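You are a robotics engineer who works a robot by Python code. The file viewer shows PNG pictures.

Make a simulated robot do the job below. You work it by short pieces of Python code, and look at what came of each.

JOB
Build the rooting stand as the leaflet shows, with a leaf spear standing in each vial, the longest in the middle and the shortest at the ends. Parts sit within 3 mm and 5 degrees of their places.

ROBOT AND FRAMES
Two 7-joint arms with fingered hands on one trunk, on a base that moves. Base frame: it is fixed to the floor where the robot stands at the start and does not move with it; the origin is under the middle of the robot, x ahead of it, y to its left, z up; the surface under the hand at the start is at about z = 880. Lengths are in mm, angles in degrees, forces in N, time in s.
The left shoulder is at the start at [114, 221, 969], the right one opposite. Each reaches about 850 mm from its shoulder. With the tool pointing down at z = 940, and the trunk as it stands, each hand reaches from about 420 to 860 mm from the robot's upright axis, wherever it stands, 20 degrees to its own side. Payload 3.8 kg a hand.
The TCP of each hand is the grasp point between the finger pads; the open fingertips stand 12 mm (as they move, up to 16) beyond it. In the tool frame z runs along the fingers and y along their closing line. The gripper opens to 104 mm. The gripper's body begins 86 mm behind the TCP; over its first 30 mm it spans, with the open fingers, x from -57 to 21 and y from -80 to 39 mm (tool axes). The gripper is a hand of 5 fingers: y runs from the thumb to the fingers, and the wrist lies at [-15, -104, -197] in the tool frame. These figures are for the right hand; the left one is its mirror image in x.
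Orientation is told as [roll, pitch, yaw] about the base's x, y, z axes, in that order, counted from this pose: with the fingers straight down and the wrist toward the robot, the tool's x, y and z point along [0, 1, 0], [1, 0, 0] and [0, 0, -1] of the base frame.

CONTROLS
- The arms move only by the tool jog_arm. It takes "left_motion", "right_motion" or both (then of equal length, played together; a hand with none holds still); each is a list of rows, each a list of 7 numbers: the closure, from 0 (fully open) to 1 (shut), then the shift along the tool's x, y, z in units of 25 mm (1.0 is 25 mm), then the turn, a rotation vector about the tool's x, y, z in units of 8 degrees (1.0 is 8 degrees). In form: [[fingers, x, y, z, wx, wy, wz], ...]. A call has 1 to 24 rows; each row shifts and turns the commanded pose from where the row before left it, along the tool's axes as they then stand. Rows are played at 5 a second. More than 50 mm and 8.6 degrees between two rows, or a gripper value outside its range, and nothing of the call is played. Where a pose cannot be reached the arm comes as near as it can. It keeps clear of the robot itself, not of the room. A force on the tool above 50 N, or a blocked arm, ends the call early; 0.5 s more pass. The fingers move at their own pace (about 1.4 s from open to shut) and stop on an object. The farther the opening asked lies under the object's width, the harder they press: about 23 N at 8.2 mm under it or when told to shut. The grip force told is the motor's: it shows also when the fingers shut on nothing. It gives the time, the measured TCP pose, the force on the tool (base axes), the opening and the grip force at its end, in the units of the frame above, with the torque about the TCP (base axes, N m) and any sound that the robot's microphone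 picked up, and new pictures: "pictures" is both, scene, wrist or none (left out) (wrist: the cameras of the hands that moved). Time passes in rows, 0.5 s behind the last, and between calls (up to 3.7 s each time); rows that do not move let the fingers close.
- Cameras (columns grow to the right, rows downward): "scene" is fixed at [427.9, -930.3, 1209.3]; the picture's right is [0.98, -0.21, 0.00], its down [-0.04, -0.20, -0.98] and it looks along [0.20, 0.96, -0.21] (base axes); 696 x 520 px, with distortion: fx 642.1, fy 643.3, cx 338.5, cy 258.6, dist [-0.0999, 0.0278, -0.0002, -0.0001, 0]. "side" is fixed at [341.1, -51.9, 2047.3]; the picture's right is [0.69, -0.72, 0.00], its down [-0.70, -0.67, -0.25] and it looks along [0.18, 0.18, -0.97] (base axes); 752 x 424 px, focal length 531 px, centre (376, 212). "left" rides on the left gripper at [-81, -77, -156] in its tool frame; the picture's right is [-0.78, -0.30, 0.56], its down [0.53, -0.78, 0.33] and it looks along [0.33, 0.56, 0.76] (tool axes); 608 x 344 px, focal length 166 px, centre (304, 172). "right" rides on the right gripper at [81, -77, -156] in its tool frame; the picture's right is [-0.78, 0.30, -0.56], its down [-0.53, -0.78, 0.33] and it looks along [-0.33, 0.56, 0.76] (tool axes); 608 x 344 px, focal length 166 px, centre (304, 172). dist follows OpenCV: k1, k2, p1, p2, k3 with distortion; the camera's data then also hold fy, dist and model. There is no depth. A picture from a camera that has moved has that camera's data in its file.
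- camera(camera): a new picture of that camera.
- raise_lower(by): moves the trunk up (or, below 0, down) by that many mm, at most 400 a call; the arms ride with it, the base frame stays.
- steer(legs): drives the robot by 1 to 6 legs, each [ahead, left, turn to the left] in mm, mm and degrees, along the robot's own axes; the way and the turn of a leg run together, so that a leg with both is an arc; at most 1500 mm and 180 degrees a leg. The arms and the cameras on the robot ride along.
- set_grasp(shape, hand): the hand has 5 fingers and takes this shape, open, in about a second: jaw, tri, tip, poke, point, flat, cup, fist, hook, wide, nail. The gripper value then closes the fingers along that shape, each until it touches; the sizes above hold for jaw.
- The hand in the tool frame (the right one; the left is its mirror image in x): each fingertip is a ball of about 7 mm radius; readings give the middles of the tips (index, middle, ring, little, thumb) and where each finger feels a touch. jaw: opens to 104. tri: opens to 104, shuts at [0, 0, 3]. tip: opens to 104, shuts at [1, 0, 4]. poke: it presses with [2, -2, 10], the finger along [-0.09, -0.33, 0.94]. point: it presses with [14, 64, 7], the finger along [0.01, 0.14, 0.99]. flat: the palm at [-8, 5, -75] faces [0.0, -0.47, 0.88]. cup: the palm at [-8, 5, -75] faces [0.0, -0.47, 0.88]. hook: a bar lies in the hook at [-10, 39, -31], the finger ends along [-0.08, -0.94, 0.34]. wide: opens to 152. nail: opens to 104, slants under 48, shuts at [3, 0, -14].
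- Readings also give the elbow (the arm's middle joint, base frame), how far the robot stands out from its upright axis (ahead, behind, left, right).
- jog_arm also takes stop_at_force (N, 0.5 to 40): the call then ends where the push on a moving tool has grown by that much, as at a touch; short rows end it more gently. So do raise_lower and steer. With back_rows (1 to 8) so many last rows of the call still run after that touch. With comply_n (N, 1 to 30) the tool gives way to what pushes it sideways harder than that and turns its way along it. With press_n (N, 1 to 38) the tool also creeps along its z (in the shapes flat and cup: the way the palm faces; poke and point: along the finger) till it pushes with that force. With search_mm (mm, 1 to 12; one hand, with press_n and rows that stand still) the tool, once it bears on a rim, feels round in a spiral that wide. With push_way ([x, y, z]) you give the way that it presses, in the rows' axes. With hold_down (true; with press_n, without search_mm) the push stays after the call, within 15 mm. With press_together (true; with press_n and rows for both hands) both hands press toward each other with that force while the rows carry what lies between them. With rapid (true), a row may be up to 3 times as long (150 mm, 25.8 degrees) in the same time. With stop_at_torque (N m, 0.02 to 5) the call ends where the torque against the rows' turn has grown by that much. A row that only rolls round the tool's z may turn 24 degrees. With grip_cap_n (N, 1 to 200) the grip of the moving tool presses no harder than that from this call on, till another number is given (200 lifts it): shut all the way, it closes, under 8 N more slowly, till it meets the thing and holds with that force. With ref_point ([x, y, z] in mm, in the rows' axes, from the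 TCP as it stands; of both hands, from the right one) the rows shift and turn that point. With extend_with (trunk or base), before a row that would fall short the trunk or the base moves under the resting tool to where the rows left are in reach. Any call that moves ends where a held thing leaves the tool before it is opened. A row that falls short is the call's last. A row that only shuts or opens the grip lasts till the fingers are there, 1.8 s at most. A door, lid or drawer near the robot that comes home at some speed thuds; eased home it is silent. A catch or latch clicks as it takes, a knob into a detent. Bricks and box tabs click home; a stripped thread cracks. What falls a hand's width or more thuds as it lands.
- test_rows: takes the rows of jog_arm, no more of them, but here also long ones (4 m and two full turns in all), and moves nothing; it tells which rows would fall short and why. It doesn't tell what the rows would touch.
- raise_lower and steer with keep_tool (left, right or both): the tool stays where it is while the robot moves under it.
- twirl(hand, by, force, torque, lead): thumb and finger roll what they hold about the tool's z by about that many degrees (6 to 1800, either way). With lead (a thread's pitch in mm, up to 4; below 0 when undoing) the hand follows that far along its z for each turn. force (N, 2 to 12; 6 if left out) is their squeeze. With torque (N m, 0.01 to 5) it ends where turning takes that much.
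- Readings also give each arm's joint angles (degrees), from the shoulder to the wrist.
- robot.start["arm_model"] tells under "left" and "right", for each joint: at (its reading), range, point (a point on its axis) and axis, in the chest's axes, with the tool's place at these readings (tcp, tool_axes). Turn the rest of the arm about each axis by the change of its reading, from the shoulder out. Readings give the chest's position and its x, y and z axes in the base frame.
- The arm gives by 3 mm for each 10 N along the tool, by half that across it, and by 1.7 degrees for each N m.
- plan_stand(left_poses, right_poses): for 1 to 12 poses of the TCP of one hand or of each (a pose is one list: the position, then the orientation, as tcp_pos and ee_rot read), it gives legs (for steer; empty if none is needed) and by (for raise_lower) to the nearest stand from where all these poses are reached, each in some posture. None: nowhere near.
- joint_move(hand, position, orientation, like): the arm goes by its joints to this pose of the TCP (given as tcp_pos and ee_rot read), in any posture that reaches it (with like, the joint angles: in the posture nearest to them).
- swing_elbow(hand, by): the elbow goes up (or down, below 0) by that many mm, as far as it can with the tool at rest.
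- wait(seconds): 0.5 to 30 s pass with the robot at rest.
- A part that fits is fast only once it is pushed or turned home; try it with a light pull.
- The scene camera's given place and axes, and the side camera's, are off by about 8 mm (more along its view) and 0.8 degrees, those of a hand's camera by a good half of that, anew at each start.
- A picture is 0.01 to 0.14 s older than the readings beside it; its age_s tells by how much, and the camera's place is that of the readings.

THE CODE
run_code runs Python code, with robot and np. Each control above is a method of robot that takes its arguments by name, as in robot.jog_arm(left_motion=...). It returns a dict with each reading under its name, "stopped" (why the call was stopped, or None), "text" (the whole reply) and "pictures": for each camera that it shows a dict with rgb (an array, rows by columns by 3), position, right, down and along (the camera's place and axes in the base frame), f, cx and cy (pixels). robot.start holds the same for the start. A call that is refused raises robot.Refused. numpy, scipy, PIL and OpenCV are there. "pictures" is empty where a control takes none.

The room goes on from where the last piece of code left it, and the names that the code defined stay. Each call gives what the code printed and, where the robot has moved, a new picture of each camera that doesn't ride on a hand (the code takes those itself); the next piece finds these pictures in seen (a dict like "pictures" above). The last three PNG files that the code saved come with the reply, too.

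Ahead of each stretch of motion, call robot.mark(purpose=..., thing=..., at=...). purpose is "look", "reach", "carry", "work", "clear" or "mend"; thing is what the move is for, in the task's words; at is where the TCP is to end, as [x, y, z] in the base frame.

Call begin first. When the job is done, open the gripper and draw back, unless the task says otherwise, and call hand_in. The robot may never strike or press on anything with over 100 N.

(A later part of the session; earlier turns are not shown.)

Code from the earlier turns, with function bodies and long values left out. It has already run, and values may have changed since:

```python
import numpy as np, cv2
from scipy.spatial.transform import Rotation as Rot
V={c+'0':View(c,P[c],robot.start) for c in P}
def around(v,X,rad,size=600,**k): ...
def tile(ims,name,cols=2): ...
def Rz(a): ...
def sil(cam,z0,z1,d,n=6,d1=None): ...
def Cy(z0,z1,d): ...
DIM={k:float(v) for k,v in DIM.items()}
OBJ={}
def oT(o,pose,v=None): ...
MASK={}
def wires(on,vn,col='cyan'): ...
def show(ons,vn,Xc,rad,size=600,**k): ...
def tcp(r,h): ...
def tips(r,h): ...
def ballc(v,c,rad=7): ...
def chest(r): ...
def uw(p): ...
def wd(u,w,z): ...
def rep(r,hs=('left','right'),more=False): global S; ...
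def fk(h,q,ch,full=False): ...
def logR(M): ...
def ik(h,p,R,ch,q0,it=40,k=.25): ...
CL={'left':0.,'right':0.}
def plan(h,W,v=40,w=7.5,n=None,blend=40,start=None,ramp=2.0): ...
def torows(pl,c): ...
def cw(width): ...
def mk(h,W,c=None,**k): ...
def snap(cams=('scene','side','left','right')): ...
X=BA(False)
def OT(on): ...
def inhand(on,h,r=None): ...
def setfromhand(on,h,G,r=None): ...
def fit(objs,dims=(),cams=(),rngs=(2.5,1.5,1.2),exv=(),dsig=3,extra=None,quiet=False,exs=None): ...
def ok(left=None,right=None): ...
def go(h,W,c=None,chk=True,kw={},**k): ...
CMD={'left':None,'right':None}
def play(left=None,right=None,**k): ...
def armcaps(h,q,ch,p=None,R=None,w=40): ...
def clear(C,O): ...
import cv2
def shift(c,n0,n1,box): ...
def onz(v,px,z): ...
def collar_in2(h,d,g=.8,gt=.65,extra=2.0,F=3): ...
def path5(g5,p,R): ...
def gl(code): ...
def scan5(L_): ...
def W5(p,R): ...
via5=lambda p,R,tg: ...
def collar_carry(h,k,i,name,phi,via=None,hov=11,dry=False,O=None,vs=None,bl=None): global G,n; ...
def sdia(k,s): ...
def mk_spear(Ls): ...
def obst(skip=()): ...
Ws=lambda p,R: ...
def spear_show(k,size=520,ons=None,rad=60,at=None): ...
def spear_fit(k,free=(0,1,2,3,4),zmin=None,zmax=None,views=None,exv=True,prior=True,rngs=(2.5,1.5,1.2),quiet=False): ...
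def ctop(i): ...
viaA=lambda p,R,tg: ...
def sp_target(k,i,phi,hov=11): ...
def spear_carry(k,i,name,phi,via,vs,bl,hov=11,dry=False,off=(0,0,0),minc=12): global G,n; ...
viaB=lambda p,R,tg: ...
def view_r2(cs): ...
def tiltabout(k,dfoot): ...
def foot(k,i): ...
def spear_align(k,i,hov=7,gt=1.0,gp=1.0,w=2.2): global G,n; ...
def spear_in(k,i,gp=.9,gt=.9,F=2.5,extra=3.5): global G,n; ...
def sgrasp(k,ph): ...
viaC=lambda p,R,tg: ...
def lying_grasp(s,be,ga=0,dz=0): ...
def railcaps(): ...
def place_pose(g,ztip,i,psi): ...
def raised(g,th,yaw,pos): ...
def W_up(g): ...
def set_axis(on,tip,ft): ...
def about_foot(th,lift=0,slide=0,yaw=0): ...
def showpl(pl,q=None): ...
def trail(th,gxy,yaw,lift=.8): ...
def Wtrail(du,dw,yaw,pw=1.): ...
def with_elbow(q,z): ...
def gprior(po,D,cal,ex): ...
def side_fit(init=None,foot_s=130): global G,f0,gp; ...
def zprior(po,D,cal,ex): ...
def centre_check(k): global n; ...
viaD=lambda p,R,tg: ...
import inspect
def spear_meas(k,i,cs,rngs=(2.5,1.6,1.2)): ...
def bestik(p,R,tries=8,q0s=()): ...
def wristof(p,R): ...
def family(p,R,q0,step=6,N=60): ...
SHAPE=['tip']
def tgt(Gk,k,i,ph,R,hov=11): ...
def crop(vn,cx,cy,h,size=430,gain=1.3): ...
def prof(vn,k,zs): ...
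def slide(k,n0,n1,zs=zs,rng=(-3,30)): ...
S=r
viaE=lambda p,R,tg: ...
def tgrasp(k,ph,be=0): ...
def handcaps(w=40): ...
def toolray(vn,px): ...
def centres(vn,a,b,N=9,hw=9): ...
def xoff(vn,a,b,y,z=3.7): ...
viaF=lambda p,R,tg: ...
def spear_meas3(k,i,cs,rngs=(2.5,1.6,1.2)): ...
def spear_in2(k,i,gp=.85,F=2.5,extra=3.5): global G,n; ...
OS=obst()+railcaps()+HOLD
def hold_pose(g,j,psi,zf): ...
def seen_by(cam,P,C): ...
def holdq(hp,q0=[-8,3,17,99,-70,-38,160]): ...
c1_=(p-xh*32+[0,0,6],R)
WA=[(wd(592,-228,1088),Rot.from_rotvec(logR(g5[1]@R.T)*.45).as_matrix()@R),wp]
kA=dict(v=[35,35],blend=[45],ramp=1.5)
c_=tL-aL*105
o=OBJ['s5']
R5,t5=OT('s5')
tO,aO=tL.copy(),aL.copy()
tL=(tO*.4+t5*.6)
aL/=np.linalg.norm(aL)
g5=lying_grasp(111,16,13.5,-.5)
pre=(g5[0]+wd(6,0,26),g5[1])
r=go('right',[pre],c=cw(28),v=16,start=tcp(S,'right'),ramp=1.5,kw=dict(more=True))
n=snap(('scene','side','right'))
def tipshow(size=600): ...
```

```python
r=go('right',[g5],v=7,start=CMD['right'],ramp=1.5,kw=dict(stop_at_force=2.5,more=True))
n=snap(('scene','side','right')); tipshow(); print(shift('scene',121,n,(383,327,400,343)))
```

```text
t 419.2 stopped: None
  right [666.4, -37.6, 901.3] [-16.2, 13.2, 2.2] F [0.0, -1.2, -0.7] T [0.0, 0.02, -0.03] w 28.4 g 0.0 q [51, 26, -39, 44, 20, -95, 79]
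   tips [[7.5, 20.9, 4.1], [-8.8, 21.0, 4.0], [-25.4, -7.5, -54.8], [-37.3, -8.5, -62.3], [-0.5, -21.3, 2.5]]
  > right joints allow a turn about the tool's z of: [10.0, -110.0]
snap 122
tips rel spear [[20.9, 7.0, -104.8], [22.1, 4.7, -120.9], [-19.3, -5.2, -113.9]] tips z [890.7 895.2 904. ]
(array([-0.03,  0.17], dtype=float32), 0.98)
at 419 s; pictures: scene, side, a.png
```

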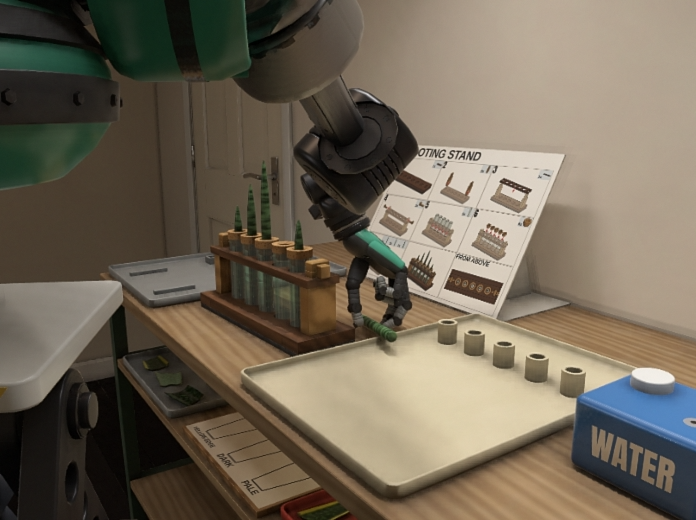

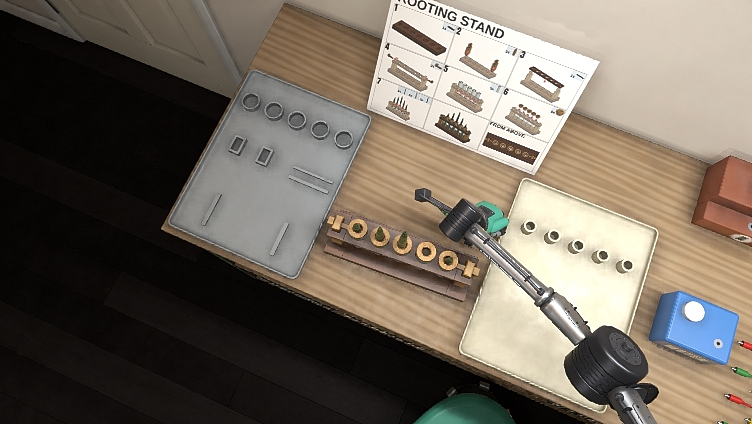

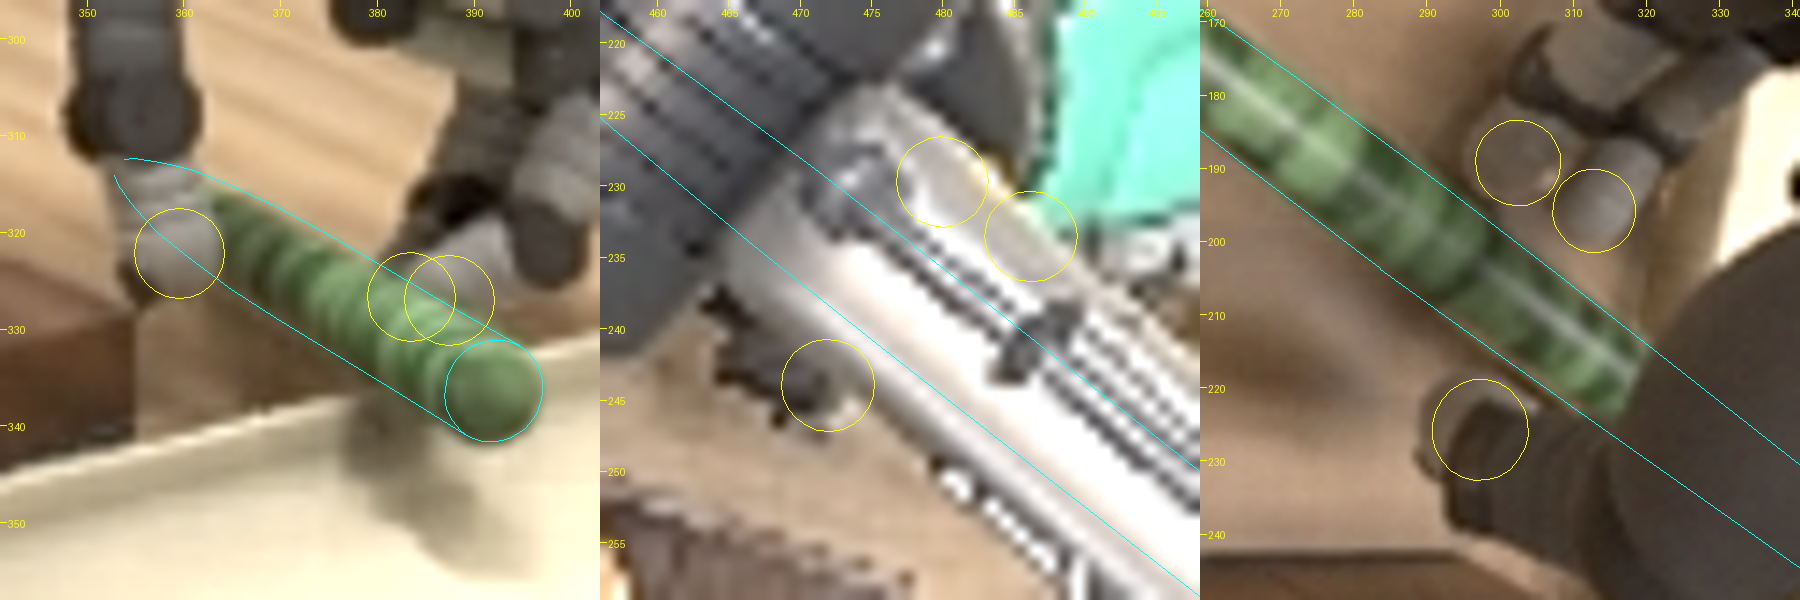

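```python
r=play(right=[[1.0,0,0,0,0,0,0]],grip_cap_n=6,more=True)
G=inhand('s5','right'); p,R=CMD['right']
tc=S['right_touch']
if S['right_width']>7 and all(tc[i] is not None for i in (0,1,4)):
    hp=hold_pose(g5,1,60,923); he=hold_pose(g5,1,60,886)
    robot.mark(purpose='mend',thing='fallen medium leaf spear, to stand it in a holder for a grip from above',at=he[0].tolist())
    r=go('right',[(p+wd(5,-3,24),R)],v=10,start=CMD['right'],ramp=1,kw=dict(more=True))
n=snap(('scene','side','right')); setfromhand('s5','right',G)
p,R=tcp(S,'right'); tile([show(['s5'],f'{c}{n}',p,rad,600,gain=1.3) for c,rad in (('scene',60),('side',120),('right',110))],'a.png',cols=3)
```

```text
t 420.5 stopped: None
  right [666.3, -37.4, 901.3] [-16.2, 13.2, 2.2] F [-0.9, 0.8, 1.3] T [0.04, -0.03, -0.01] w 6.5 g 5.9 q [51, 26, -39, 44, 20, -95, 79]
   tips [[9.2, 9.8, 3.9], [-8.0, 10.1, 4.3], [-25.3, -6.2, -56.8], [-37.3, -8.1, -63.2], [0.2, -12.9, 2.9]]
  > left_mean force: [-0.03, -0.09, -0.28]
  > right_mean force: [0.07, 0.4, 0.21]
  > right_touch: [[9.0, 4.6, 6.1], [-7.6, 3.4, 6.2], -, -, [0.5, -6.3, 3.8]]
  > right joints allow a turn about the tool's z of: [10.0, -110.0]
snap 123
at 421 s; pictures: scene, side, a.png
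```

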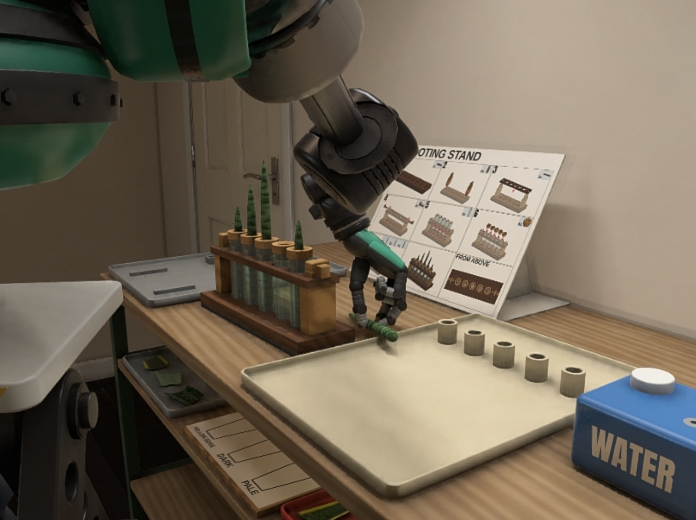

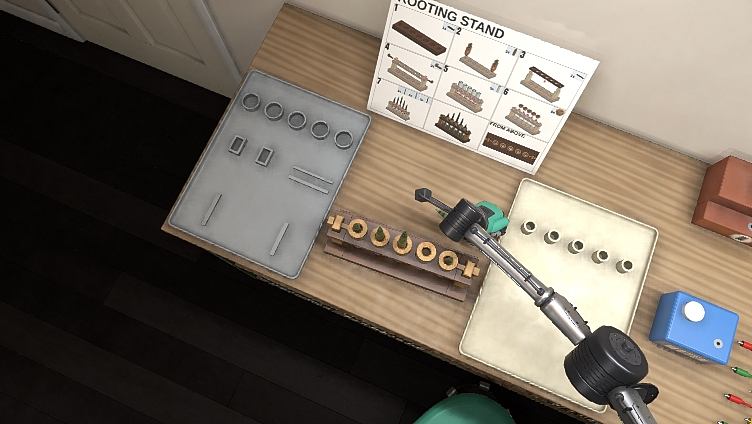

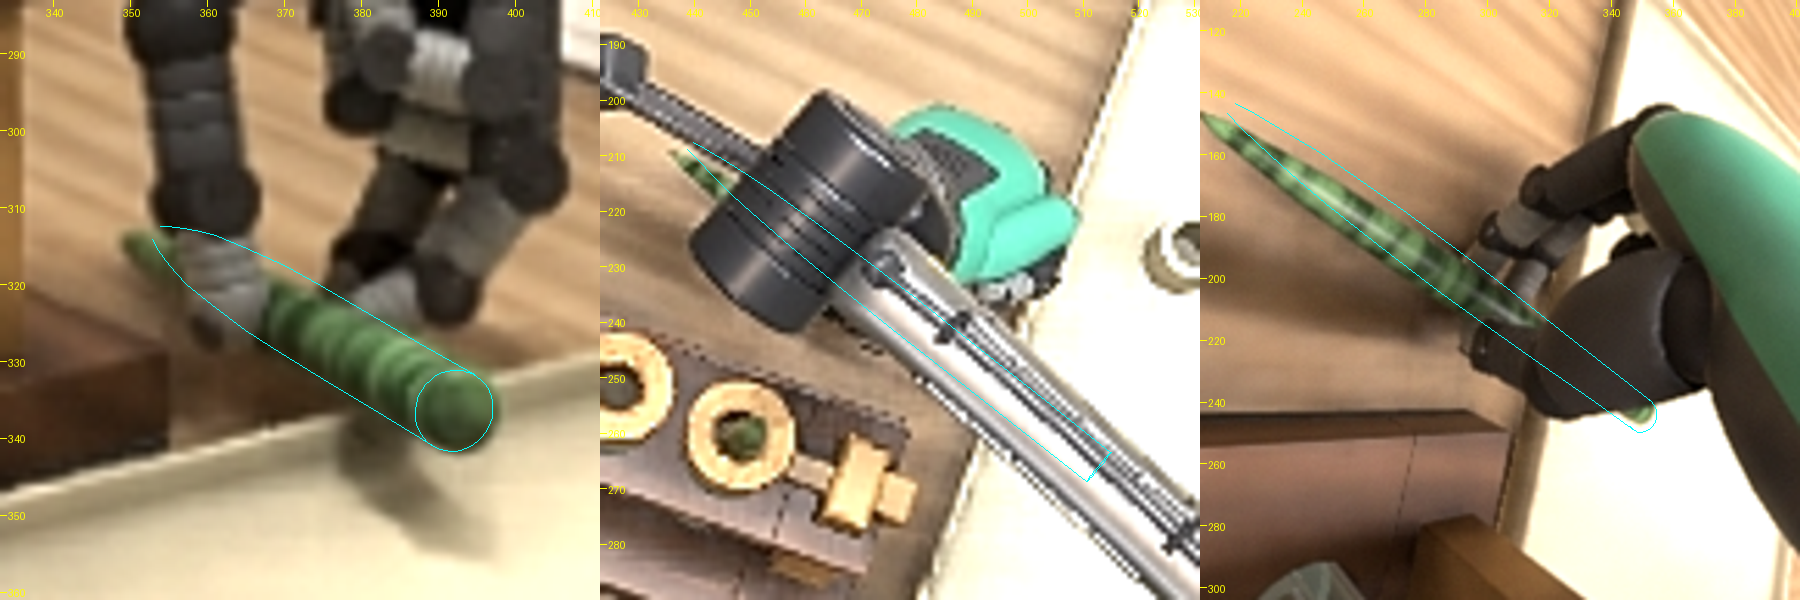

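```python
def s5_fit(views,rngs=(3,2,1.3,1.2),prior=True,scene_keep=-12):
    global G
    o=OBJ['s5']; o['views']=[f'{c}{n}' for c in views]; o['free']=[0,1,2,3,4] if abs(OT('s5')[0][2,2])>.7 else [0,1,2,3,5]
    p,R=tcp(S,'right'); T=tips(S,'right')[[0,1,4]]; C=armcaps('right',np.array(S['right_joint angles']),chest(S),p,R,w=10)
    o['keep']=lambda P,vn:(P[:,2]<-8)&((P[:,2]>-88)|(P[:,2]<-135))
    for vn in o['views']:
        v_=V[vn]; M_=[]
        if vn.startswith('right'): M_=[[[292,212],[315,210],[322,190],[340,140],[420,140],[608,344],[400,344],[362,246],[322,248],[290,232]]]
        else:
            tcam=v_.pose()[1]; dsp=np.linalg.norm(p-tcam)
            for nm,A,B,r_ in C:
                if min(np.linalg.norm(A-tcam),np.linalg.norm(B-tcam))<dsp+15:
                    pts=np.vstack([v_.proj(ballc(v_,A,r_+2)),v_.proj(ballc(v_,B,r_+2))]); M_.append(cv2.convexHull(pts.astype(np.float32))[:,0].tolist())
        MASK[('s5',vn)]=M_
    s0=float((OT('s5')[1]-p)@OT('s5')[0][:,2])
    def ex_(po,D,cal,ex):
        Rk,tk=oT(o,po['s5']); q=(p+R@GP5-tk)@Rk; return np.r_[q[0]/2,q[1]/2,((tk-p)@Rk[:,2]-s0)/2]
    fit(['s5'],rngs=rngs,extra=ex_ if prior else None); G=inhand('s5','right'); Rk,tk=OT('s5')
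    print('axis in tool',np.degrees(np.arcsin(G[0][1:,2])).round(1),'tip in tool',G[1].round(1),'axis at x=0',(G[1]-G[0][:,2]*G[1][0]/G[0][0,2]).round(1),'foot',(tk-Rk[:,2]*209.5).round(1),'lean',np.degrees(Rk[:2,2]).round(1))
GP5=np.array([0,-1,6.])
set_axis('s5',tL+[-5,0,0],tL-aL*209.5+[1,0,0]); s5_fit(('scene','right')); p,R=CMD['right']
hp=hold_pose(g5,1,60,923); he=hold_pose(g5,1,60,886)
robot.mark(purpose='mend',thing='fallen medium leaf spear, to stand it in a holder for a grip from above',at=he[0].tolist())
r=go('right',[(p+wd(5,-3,24),R)],v=10,start=CMD['right'],ramp=1,kw=dict(more=True))
n=snap(('scene','side','right')); setfromhand('s5','right',G); s5_fit(('scene','right'))
p,R=tcp(S,'right'); tile([show(['s5'],f'{c}{n}',p,rad,600,gain=1.3) for c,rad in (('scene',60),('side',120),('right',110))],'a.png',cols=3)
```

```text
s5 [654.04  75.29 880.55 -98.23   0.25   4.44] sd [0.25 0.8  0.65 0.21 0.14]
s5/scene123:34,0.11 s5/right123:30,0.23
axis in tool [-0.3 -7.7] tip in tool [114.7  -3.  -10.4] axis at x=0 [ 0.  -2.3  5. ] foot [ 670.2 -131.4  910.6] lean [-4.4 56.5]
t 421.9 stopped: None
  right [673.1, -38.6, 925.3] [-16.2, 13.2, 2.2] F [-0.2, -1.0, -0.2] T [0.02, -0.04, 0.02] w 6.5 g 6.3 q [52, 29, -41, 48, 23, -98, 79]
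   tips [[9.5, 8.6, 3.4], [-9.2, 8.7, 4.3], [-24.9, -6.1, -64.7], [-37.0, -5.4, -71.7], [0.2, -11.6, 2.4]]
  > right_touch: [[9.0, 3.4, 6.0], [-9.9, 3.7, 5.6], -, -, [0.4, -6.5, 4.6]]
  > right joints allow a turn about the tool's z of: [10.0, -110.0]
snap 124
s5 [661.86  75.81 909.17 -95.38   0.25   3.99] sd [0.36 1.15 0.57 0.23 0.21]
s5/scene124:43,0.09 s5/right124:26,0.09
axis in tool [ -0.5 -10.5] tip in tool [115.   -3.  -15.4] axis at x=0 [ 0.  -1.9  6. ] foot [ 676.5 -132.3  928.8] lean [-4.  56.9]
at 422 s; pictures: scene, side, a.png
```

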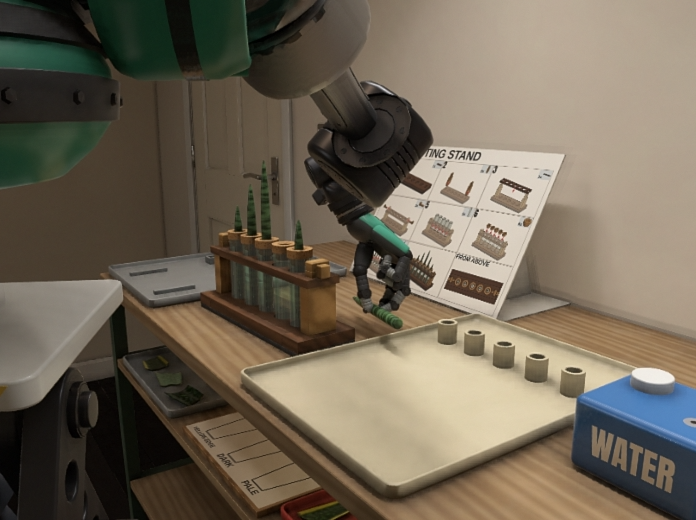

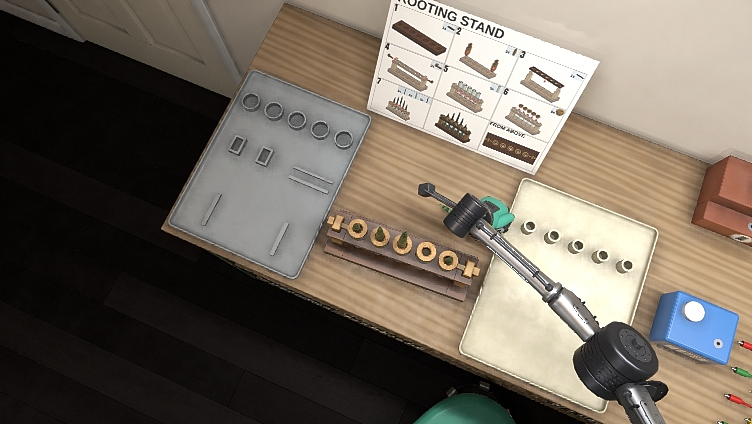

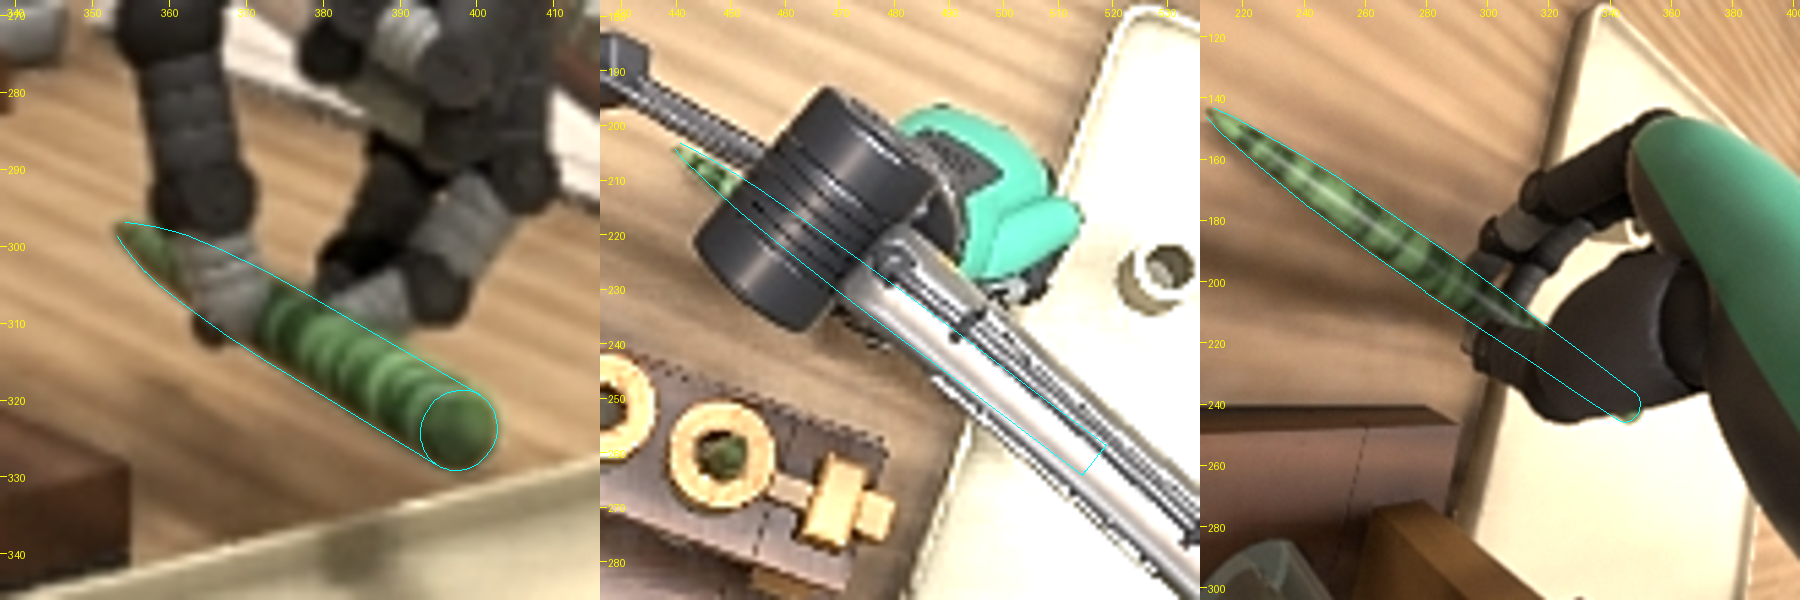

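```python
def circ(c,r,N=40): a=np.linspace(0,2*np.pi,N); return np.c_[c[0]+r*np.cos(a),c[1]+r*np.sin(a),np.full(N,c[2])]
U1=X['u1'].copy()
def hshow(vns,U,ro=13,ri=8.7,rad=24,extra=None):
    return [around(V[vn],U,rad,420,gain=.9,curves=[(circ(U,ro),'cyan'),(circ(U,ri),'cyan'),(circ(U-[0,0,26.3],ro),'yellow')]+(extra(vn) if extra else [])) for vn in vns]
tile(hshow(['scene124','side124','right112','right120','right124','right109'],U1),'a.png',cols=3)
```

```text
at 422 s; pictures: a.png
```

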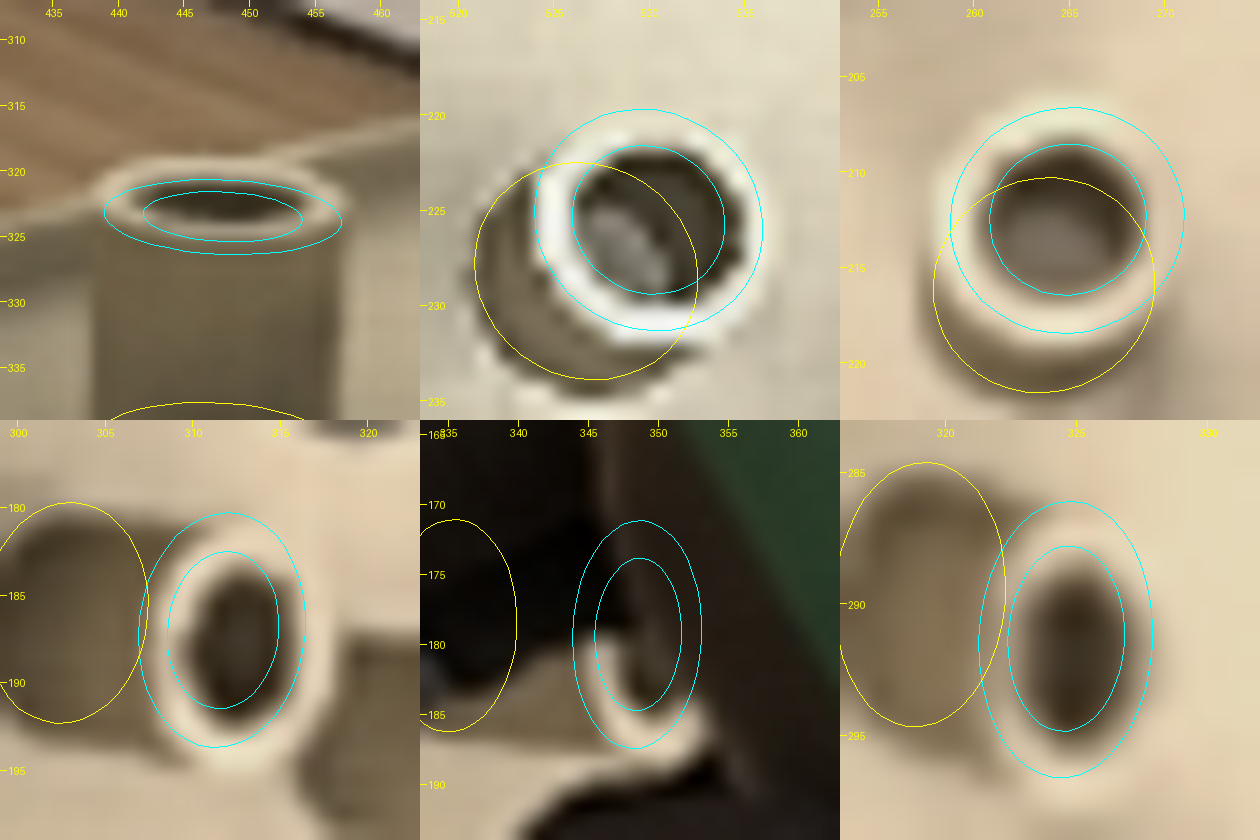

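```python
import linecache,re,ast
ringpts=circ
hits=[(k,''.join(v[2])) for k,v in linecache.cache.items() if len(v)>2 and ('def circ(' in ''.join(v[2]) or re.search(r'^circ\s*=',''.join(v[2]),re.M))]
for k,s_ in hits:
    for nd in ast.parse(s_).body:
        if isinstance(nd,ast.FunctionDef) and nd.name=='circ': print(k,ast.get_source_segment(s_,nd))
print([k for k,_ in hits])
# other names I set in this stretch: check they were not helpers before
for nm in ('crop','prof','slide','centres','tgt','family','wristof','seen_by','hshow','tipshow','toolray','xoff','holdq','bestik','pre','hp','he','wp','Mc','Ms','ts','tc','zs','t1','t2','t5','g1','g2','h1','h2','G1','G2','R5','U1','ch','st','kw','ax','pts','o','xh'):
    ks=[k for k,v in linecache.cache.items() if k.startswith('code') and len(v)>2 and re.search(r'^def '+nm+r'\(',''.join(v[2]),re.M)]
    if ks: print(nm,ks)
```

```text
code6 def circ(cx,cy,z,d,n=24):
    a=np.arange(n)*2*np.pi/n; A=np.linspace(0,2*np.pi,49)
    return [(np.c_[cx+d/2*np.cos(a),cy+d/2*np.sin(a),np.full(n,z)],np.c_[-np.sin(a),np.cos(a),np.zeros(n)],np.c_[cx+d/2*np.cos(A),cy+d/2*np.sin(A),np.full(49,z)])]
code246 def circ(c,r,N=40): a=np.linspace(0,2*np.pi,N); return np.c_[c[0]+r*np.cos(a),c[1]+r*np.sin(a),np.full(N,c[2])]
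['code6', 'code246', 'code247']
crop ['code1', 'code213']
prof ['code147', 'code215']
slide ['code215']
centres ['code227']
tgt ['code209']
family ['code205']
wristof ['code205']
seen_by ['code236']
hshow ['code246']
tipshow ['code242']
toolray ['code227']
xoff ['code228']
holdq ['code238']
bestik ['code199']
at 422 s; pictures: none, as the robot has not moved
```

```python
s_=''.join(linecache.cache['code6'][2])
for nd in ast.parse(s_).body:
    if isinstance(nd,ast.FunctionDef) and nd.name=='circ': exec(ast.get_source_segment(s_,nd))
def m_holder(D,cam):
    e=circ(0,0,0,D['Hi'])+circ(0,0,0,D['Ho'])+sil(cam,-24,0,D['Ho'],5)
    return e,[Cy(-26,0,D['Ho'])]
DIM['Hi']=18.5; DIM['Ho']=28.
OBJ['H1']=dict(model=m_holder,pose=np.r_[U1+[0,0,1],0,0,0],views=['scene124','side124','scene119','side119','right112','right120'],free=[0,1,2])
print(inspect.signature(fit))
fit(['H1'],rngs=(1.6,1.2,1.),exv=['right112','right120'],exs=[1,1,1,.1,.1,.1],dims=['Hi','Ho']); print(DIM['Hi'],DIM['Ho'])
tile([show(['H1'],vn,U1,24,420,gain=.9) for vn in ('scene124','side124','right112','right120')],'a.png',cols=4)
```

```text
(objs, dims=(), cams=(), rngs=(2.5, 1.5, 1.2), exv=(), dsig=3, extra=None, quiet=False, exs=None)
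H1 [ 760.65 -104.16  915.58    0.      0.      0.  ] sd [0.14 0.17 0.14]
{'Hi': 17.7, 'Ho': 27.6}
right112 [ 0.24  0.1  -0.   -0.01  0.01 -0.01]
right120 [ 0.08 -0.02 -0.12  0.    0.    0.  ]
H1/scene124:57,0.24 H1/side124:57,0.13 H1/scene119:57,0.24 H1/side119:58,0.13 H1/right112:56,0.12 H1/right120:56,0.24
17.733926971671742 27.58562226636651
at 422 s; pictures: a.png
```

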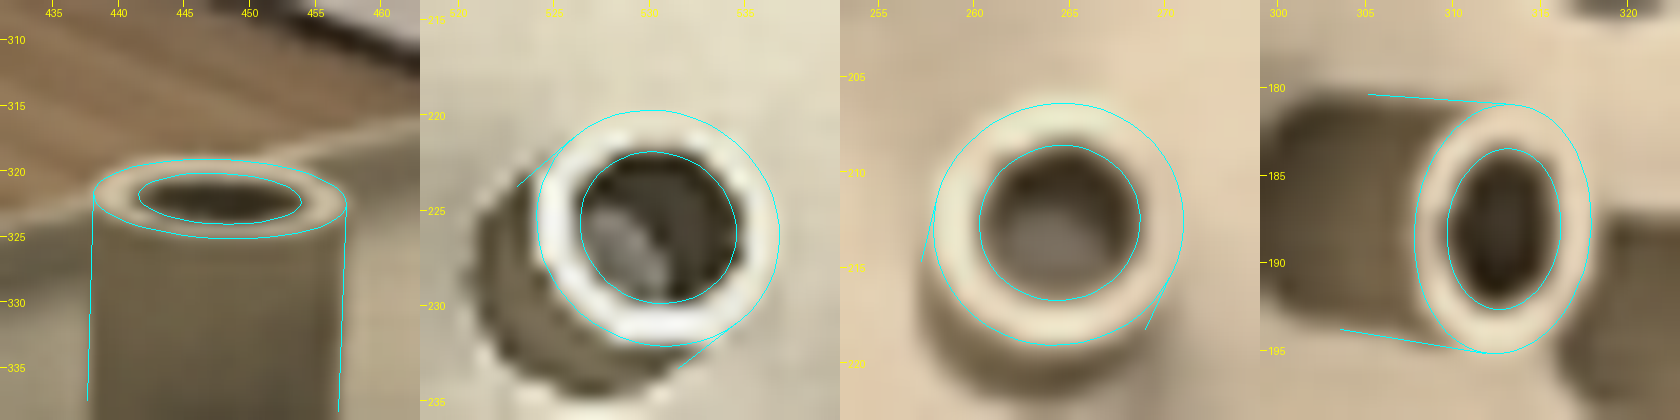

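```python
H1=OBJ['H1']['pose'][:3].copy(); ch=chest(S); qn=np.array(S['right_joint angles'])
def up_pose(G,psi,ft):
    p,R=tcp(S,'right'); a_=R@G[0][:,2]; c=np.cross(a_,[0,0,1.]); Rc=Rot.from_rotvec(c/max(np.linalg.norm(c),1e-9)*np.arccos(np.clip(a_[2],-1,1))).as_matrix(); R1=Rc@R
    if psi is not None: R1=Rz(21+psi-np.degrees(np.arctan2(R1[1,2],R1[0,2])))@R1
    return (ft+[0,0,209.5]-R1@G[1],R1)
hp=up_pose(G,58,H1+[0,0,9]); p,R=CMD['right']
def mid(R0_,R1_,t): return Rot.from_rotvec(logR(R1_@R0_.T)*t).as_matrix()@R0_
W=[(wd(632,-312,1005),mid(R,hp[1],.5)),(hp[0]+[0,0,16],hp[1]),hp]; kw=dict(v=[22,22,7],w=6.5,blend=[40,9],ramp=2.5)
pl=plan('right',W,start=CMD['right'],**kw); q=qn; print(len(pl[0]))
for p_,R_ in zip(pl[0],pl[1]):
    q,e=ik('right',p_,R_,ch,q,it=14,k=.05); tp=p_+R_@G[1]; ft=tp-(R_@G[0])[:,2]*209.5
    print(np.round(uw(p_)),round(e,1),np.round(q),clear(armcaps('right',q,ch,p_,R_,w=10),OS),'spear',clear([('sp',tp,ft,7.5)],OS)[::2],'foot',np.round(uw(ft)))
C=armcaps('right',q,ch,*hp,w=10); print(np.round(uw(fk('right',q,ch,True)[2][3])),seen_by('scene',H1,C),seen_by('side',H1,C))
rows=torows(pl,1.0); rows2=rows+torows(plan('right',[(hp[0]-[0,0,42],hp[1])],start=hp,n=2),1.0); ok(right=rows2)
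```

```text
21
[ 614. -275.  925.] 0.0 [ 52.  29. -41.  47.  23. -97.  79.] (np.float64(36.1), 'tip', 'base') spear (np.float64(39.1), 'base') foot [ 583. -364.  928.]
[ 614. -276.  927.] 0.0 [ 51.  30. -40.  50.  23. -98.  80.] (np.float64(37.5), 'tip', 'base') spear (np.float64(40.3), 'base') foot [ 583. -364.  928.]
[ 615. -279.  933.] 0.0 [ 47.  34. -39.  58.  24. -98.  84.] (np.float64(42.1), 'tip', 'base') spear (np.float64(44.4), 'base') foot [ 583. -367.  928.]
[ 618. -284.  944.] 0.0 [ 42.  39. -37.  69.  25. -97.  90.] (np.float64(49.1), 'thumb', 'rail') spear (np.float64(51.6), 'base') foot [ 584. -370.  929.]
[ 620. -288.  954.] 0.0 [ 37.  43. -34.  78.  25. -95.  95.] (np.float64(50.0), 'thumb', 'rail') spear (np.float64(59.3), 'base') foot [ 585. -372.  929.]
[ 623. -293.  965.] 0.0 [ 32.  47. -32.  85.  24. -93. 101.] (np.float64(52.4), 'thumb', 'rail') spear (np.float64(64.7), 'h1') foot [ 587. -373.  930.]
[ 625. -298.  975.] 0.0 [ 28.  50. -29.  92.  23. -89. 107.] (np.float64(56.0), 'thumb', 'rail') spear (np.float64(63.1), 'h1') foot [ 590. -374.  931.]
[ 628. -304.  984.] 0.0 [ 22.  54. -27.  97.  22. -86. 113.] (np.float64(61.2), 'thumb', 'rail') spear (np.float64(60.7), 'h1') foot [ 594. -374.  932.]
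[ 631. -310.  992.] 0.0 [ 17.  57. -24. 102.  19. -82. 120.] (np.float64(67.7), 'thumb', 'rail') spear (np.float64(57.5), 'h1') foot [ 599. -374.  932.]
[ 635. -316. 1000.] 0.0 [ 11.  59. -21. 106.  16. -78. 127.] (np.float64(74.9), 'thumb', 'rail') spear (np.float64(52.6), 'h1') foot [ 605. -373.  932.]
[ 639. -323. 1006.] 0.0 [  4.  61. -18. 109.  11. -74. 134.] (np.float64(82.4), 'tip', 'h1') spear (np.float64(46.3), 'h1') foot [ 611. -373.  932.]
[ 643. -330. 1012.] 0.0 [ -2.  62. -14. 111.   5. -70. 142.] (np.float64(84.1), 'tip', 'h1') spear (np.float64(39.4), 'h1') foot [ 619. -372.  932.]
[ 648. -338. 1017.] 0.0 [ -8.  62. -11. 113.  -2. -67. 149.] (np.float64(85.8), 'tip', 'h1') spear (np.float64(32.0), 'h1') foot [ 627. -372.  932.]
[ 653. -346. 1021.] 0.0 [-14.  59.  -7. 113. -11. -64. 154.] (np.float64(85.7), 'curl', 'h2') spear (np.float64(24.6), 'h1') foot [ 637. -372.  932.]
[ 658. -355. 1024.] 0.0 [-18.  54.  -3. 113. -20. -61. 159.] (np.float64(81.7), 'curl', 'h2') spear (np.float64(18.2), 'h1') foot [ 646. -371.  933.]
[ 663. -363. 1028.] 0.0 [-20.  46.   1. 111. -30. -56. 162.] (np.float64(78.3), 'curl', 'h2') spear (np.float64(14.4), 'h1') foot [ 657. -371.  935.]
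[ 668. -371. 1032.] 0.0 [-21.  37.   5. 110. -41. -50. 165.] (np.float64(75.3), 'curl', 'h2') spear (np.float64(13.9), 'h1') foot [ 666. -369.  938.]
[ 671. -375. 1030.] 0.0 [-20.  29.   9. 108. -48. -44. 166.] (np.float64(70.8), 'curl', 'h2') spear (np.float64(12.3), 'h1') foot [ 672. -369.  937.]
[ 671. -376. 1024.] 0.0 [-19.  25.  11. 107. -50. -41. 164.] (np.float64(64.1), 'curl', 'h2') spear (np.float64(5.6), 'h1') foot [ 673. -370.  930.]
[ 671. -376. 1020.] 0.0 [-18.  22.  12. 106. -51. -38. 162.] (np.float64(60.0), 'curl', 'h2') spear (np.float64(1.5), 'h1') foot [ 673. -370.  926.]
[ 671. -376. 1018.] 0.0 [-18.  20.  13. 106. -51. -37. 161.] (np.float64(58.7), 'curl', 'h2') spear (np.float64(0.1), 'h1') foot [ 673. -370.  925.]
[ 285. -753. 1063.] (np.float64(-30.3), 'elbow') (np.float64(17.9), 'thumb')
at 422 s; pictures: scene, side
```

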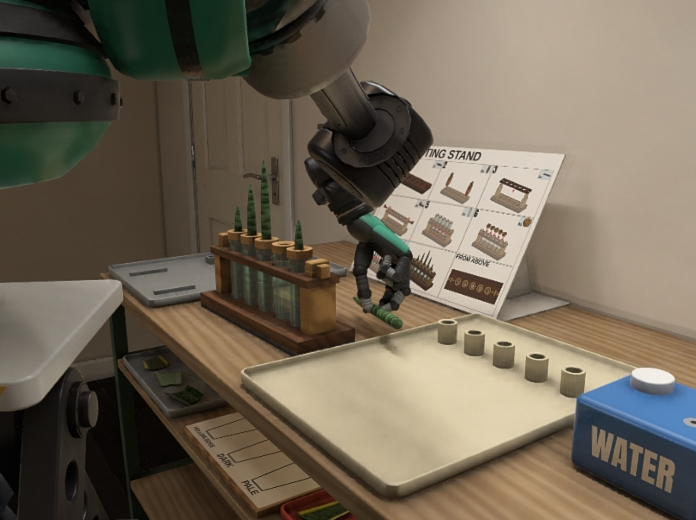

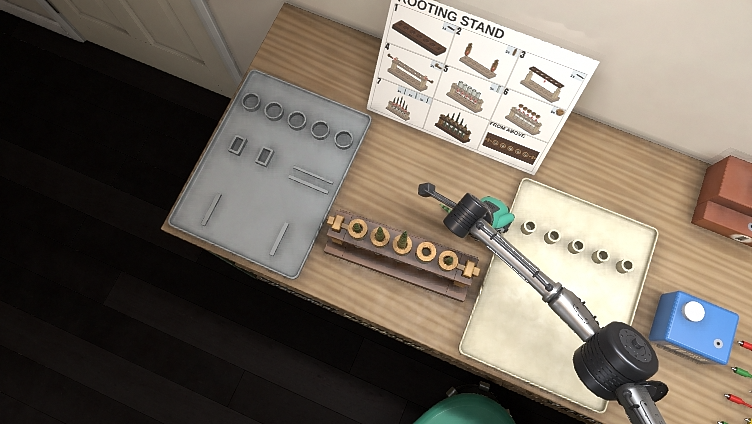

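```python
r=play(right=rows,more=True)
n=snap(('scene','side','right')); setfromhand('s5','right',G); print(uw(np.array(S['right_elbow'])))
p,R=tcp(S,'right'); tile([show(['s5','H1'],f'{c}{n}',p-[0,0,20],rad,600,gain=1.1) for c,rad in (('scene',140),('side',90),('right',130))],'a.png',cols=3)
```

```text
t 426.4 stopped: None
  right [760.3, -110.5, 1019.0] [79.1, 0.0, -11.0] F [0.4, 0.5, -1.4] T [0.01, -0.01, 0.02] w 5.3 g 6.5 q [-20, 28, 9, 106, -50, -43, 167]
   tips [[8.6, 8.9, 3.7], [-9.2, 8.7, 4.3], [-25.4, -3.9, -64.7], [-37.0, -5.4, -71.7], [0.2, -11.6, 2.4]]
  > right_touch: [[7.8, 3.5, 6.1], [-9.2, 3.8, 5.1], -, -, [-0.2, -7.3, 4.3]]
  > right joints allow a turn about the tool's z of: [170.0, -20.0]
snap 125
[ 315.13 -770.72 1078.8 ]
at 426 s; pictures: scene, side, a.png
```

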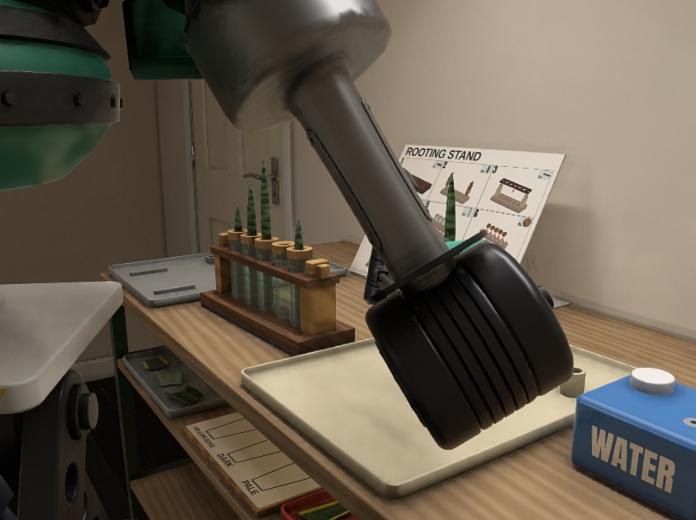

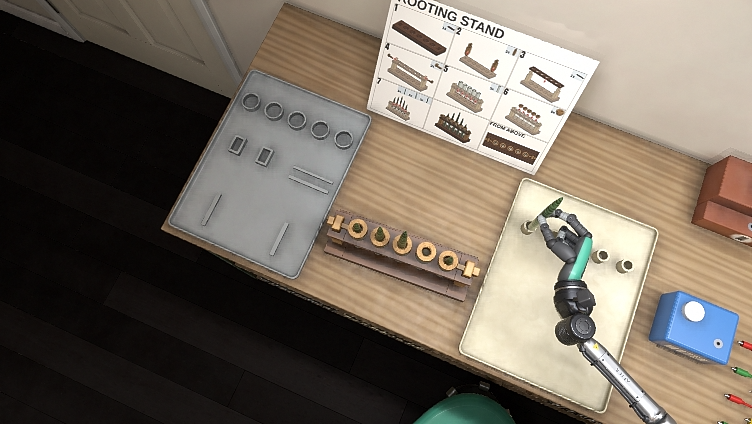

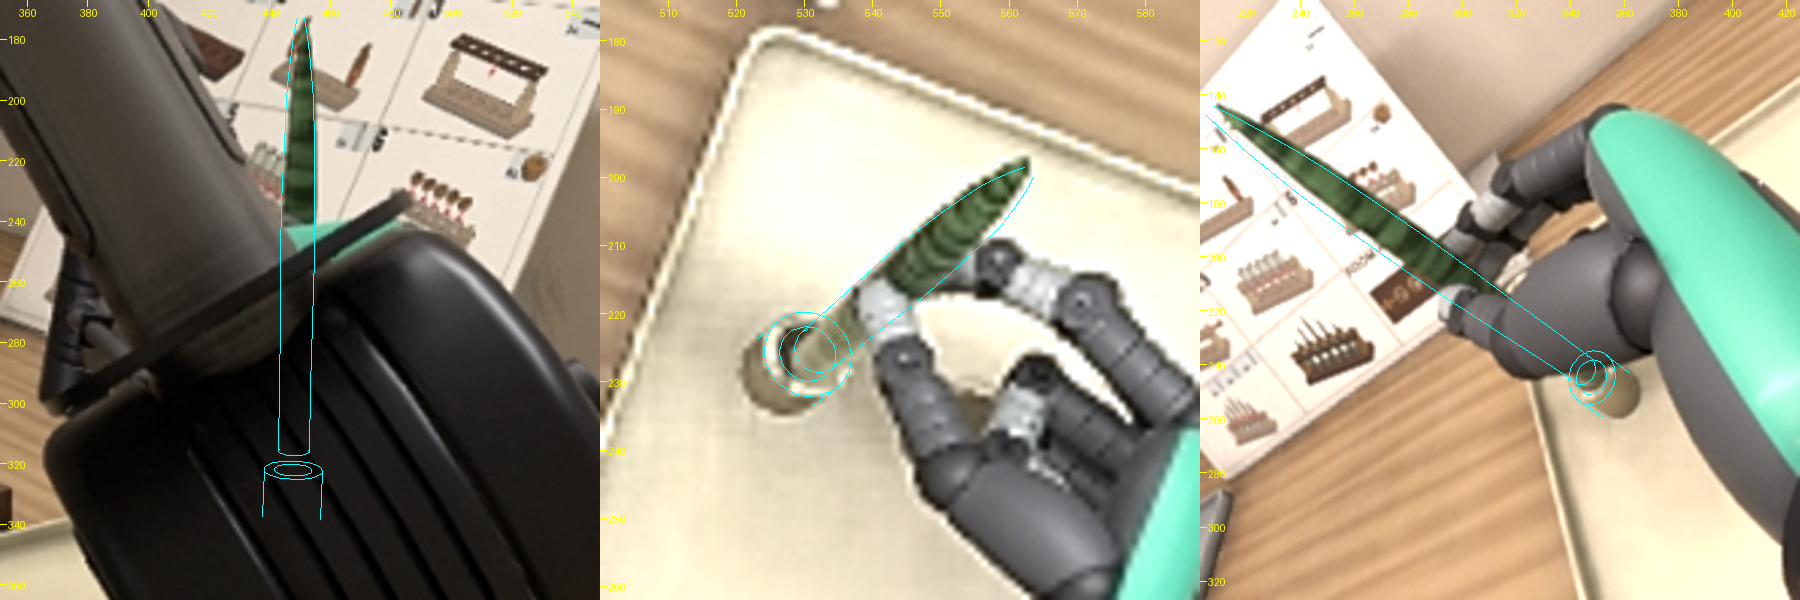

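```python
def s5_up(rngs=(3,2,1.3,1.2),scene_z=None,fitcam=True):
    global G
    o=OBJ['s5']; o['free']=[0,1,2,3,4]; o['views']=[f'scene{n}',f'side{n}',f'right{n}']
    Rk,tk=OT('s5'); o['pose']=np.r_[tk,Rot.from_matrix(Rot.from_rotvec(np.cross([0,0,1.],Rk[:,2])).as_matrix()).as_euler('xyz',degrees=True)]
    sz=scene_z
    def keep(P,vn):
        z=P[:,2]
        if vn.startswith('scene'): return (z<-8)&((z>-85)|((z<-165)&(sz is None)))
        if vn.startswith('side'): return (z<-8)&((z>-75)|(z<-165))
        return (z<-8)&(z>-92)
    o['keep']=keep
    for vn in o['views']: MASK[('s5',vn)]=[]
    p,R=tcp(S,'right'); s0=float((tk-p)@Rk[:,2])
    def ex_(po,D,cal,ex):
        Rk,tk=oT(o,po['s5']); q=(p+R@GP5-tk)@Rk; return np.r_[q[0]/2.5,q[1]/2.5,((tk-p)@Rk[:,2]-s0)/2]
    fit(['s5'],rngs=rngs,extra=ex_,exv=[f'right{n}'],exs=[1.2,1.2,1.2,.15,.15,.15]); G=inhand('s5','right'); Rk,tk=OT('s5'); f_=tk-Rk[:,2]*209.5
    print('foot vs holder',(f_-H1).round(1),'lean',np.degrees(Rk[:2,2]).round(1),'axis in tool',np.degrees(np.arcsin(G[0][1:,2])).round(1))
    tile([show(['s5','H1'],f'scene{n}',H1+[0,0,12] if sz is None else tk-[0,0,45],36 if sz is None else 55,600,gain=1.1),show(['s5','H1'],f'side{n}',H1+[0,0,22],26,600,gain=.95),around(V[f'side{n}'],H1+[0,0,22],26,600,gain=.95),show(['s5','H1'],f'right{n}',H1+[0,0,5],40,600,gain=1.),show(['s5'],f'right{n}',tk-[0,0,55],65,600,gain=1.),show(['s5'],f'side{n}',tk-[0,0,45],36,600,gain=.95)],'a.png',cols=3)
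    return f_-H1
d=s5_up(scene_z=1)
```

```text
s5 [ 761.67 -101.33 1130.92   -1.62    1.      0.  ] sd [0.3  0.29 0.97 0.15 0.24]
right125 [-0.99  0.74 -0.54 -0.04 -0.05  0.  ]
s5/scene125:25,0.16 s5/side125:42,0.07 s5/right125:28,0.10
foot vs holder [-2.6 -3.1  6. ] lean [1.  1.6] axis in tool [ 0.7 -9.1]
at 426 s; pictures: a.png
```

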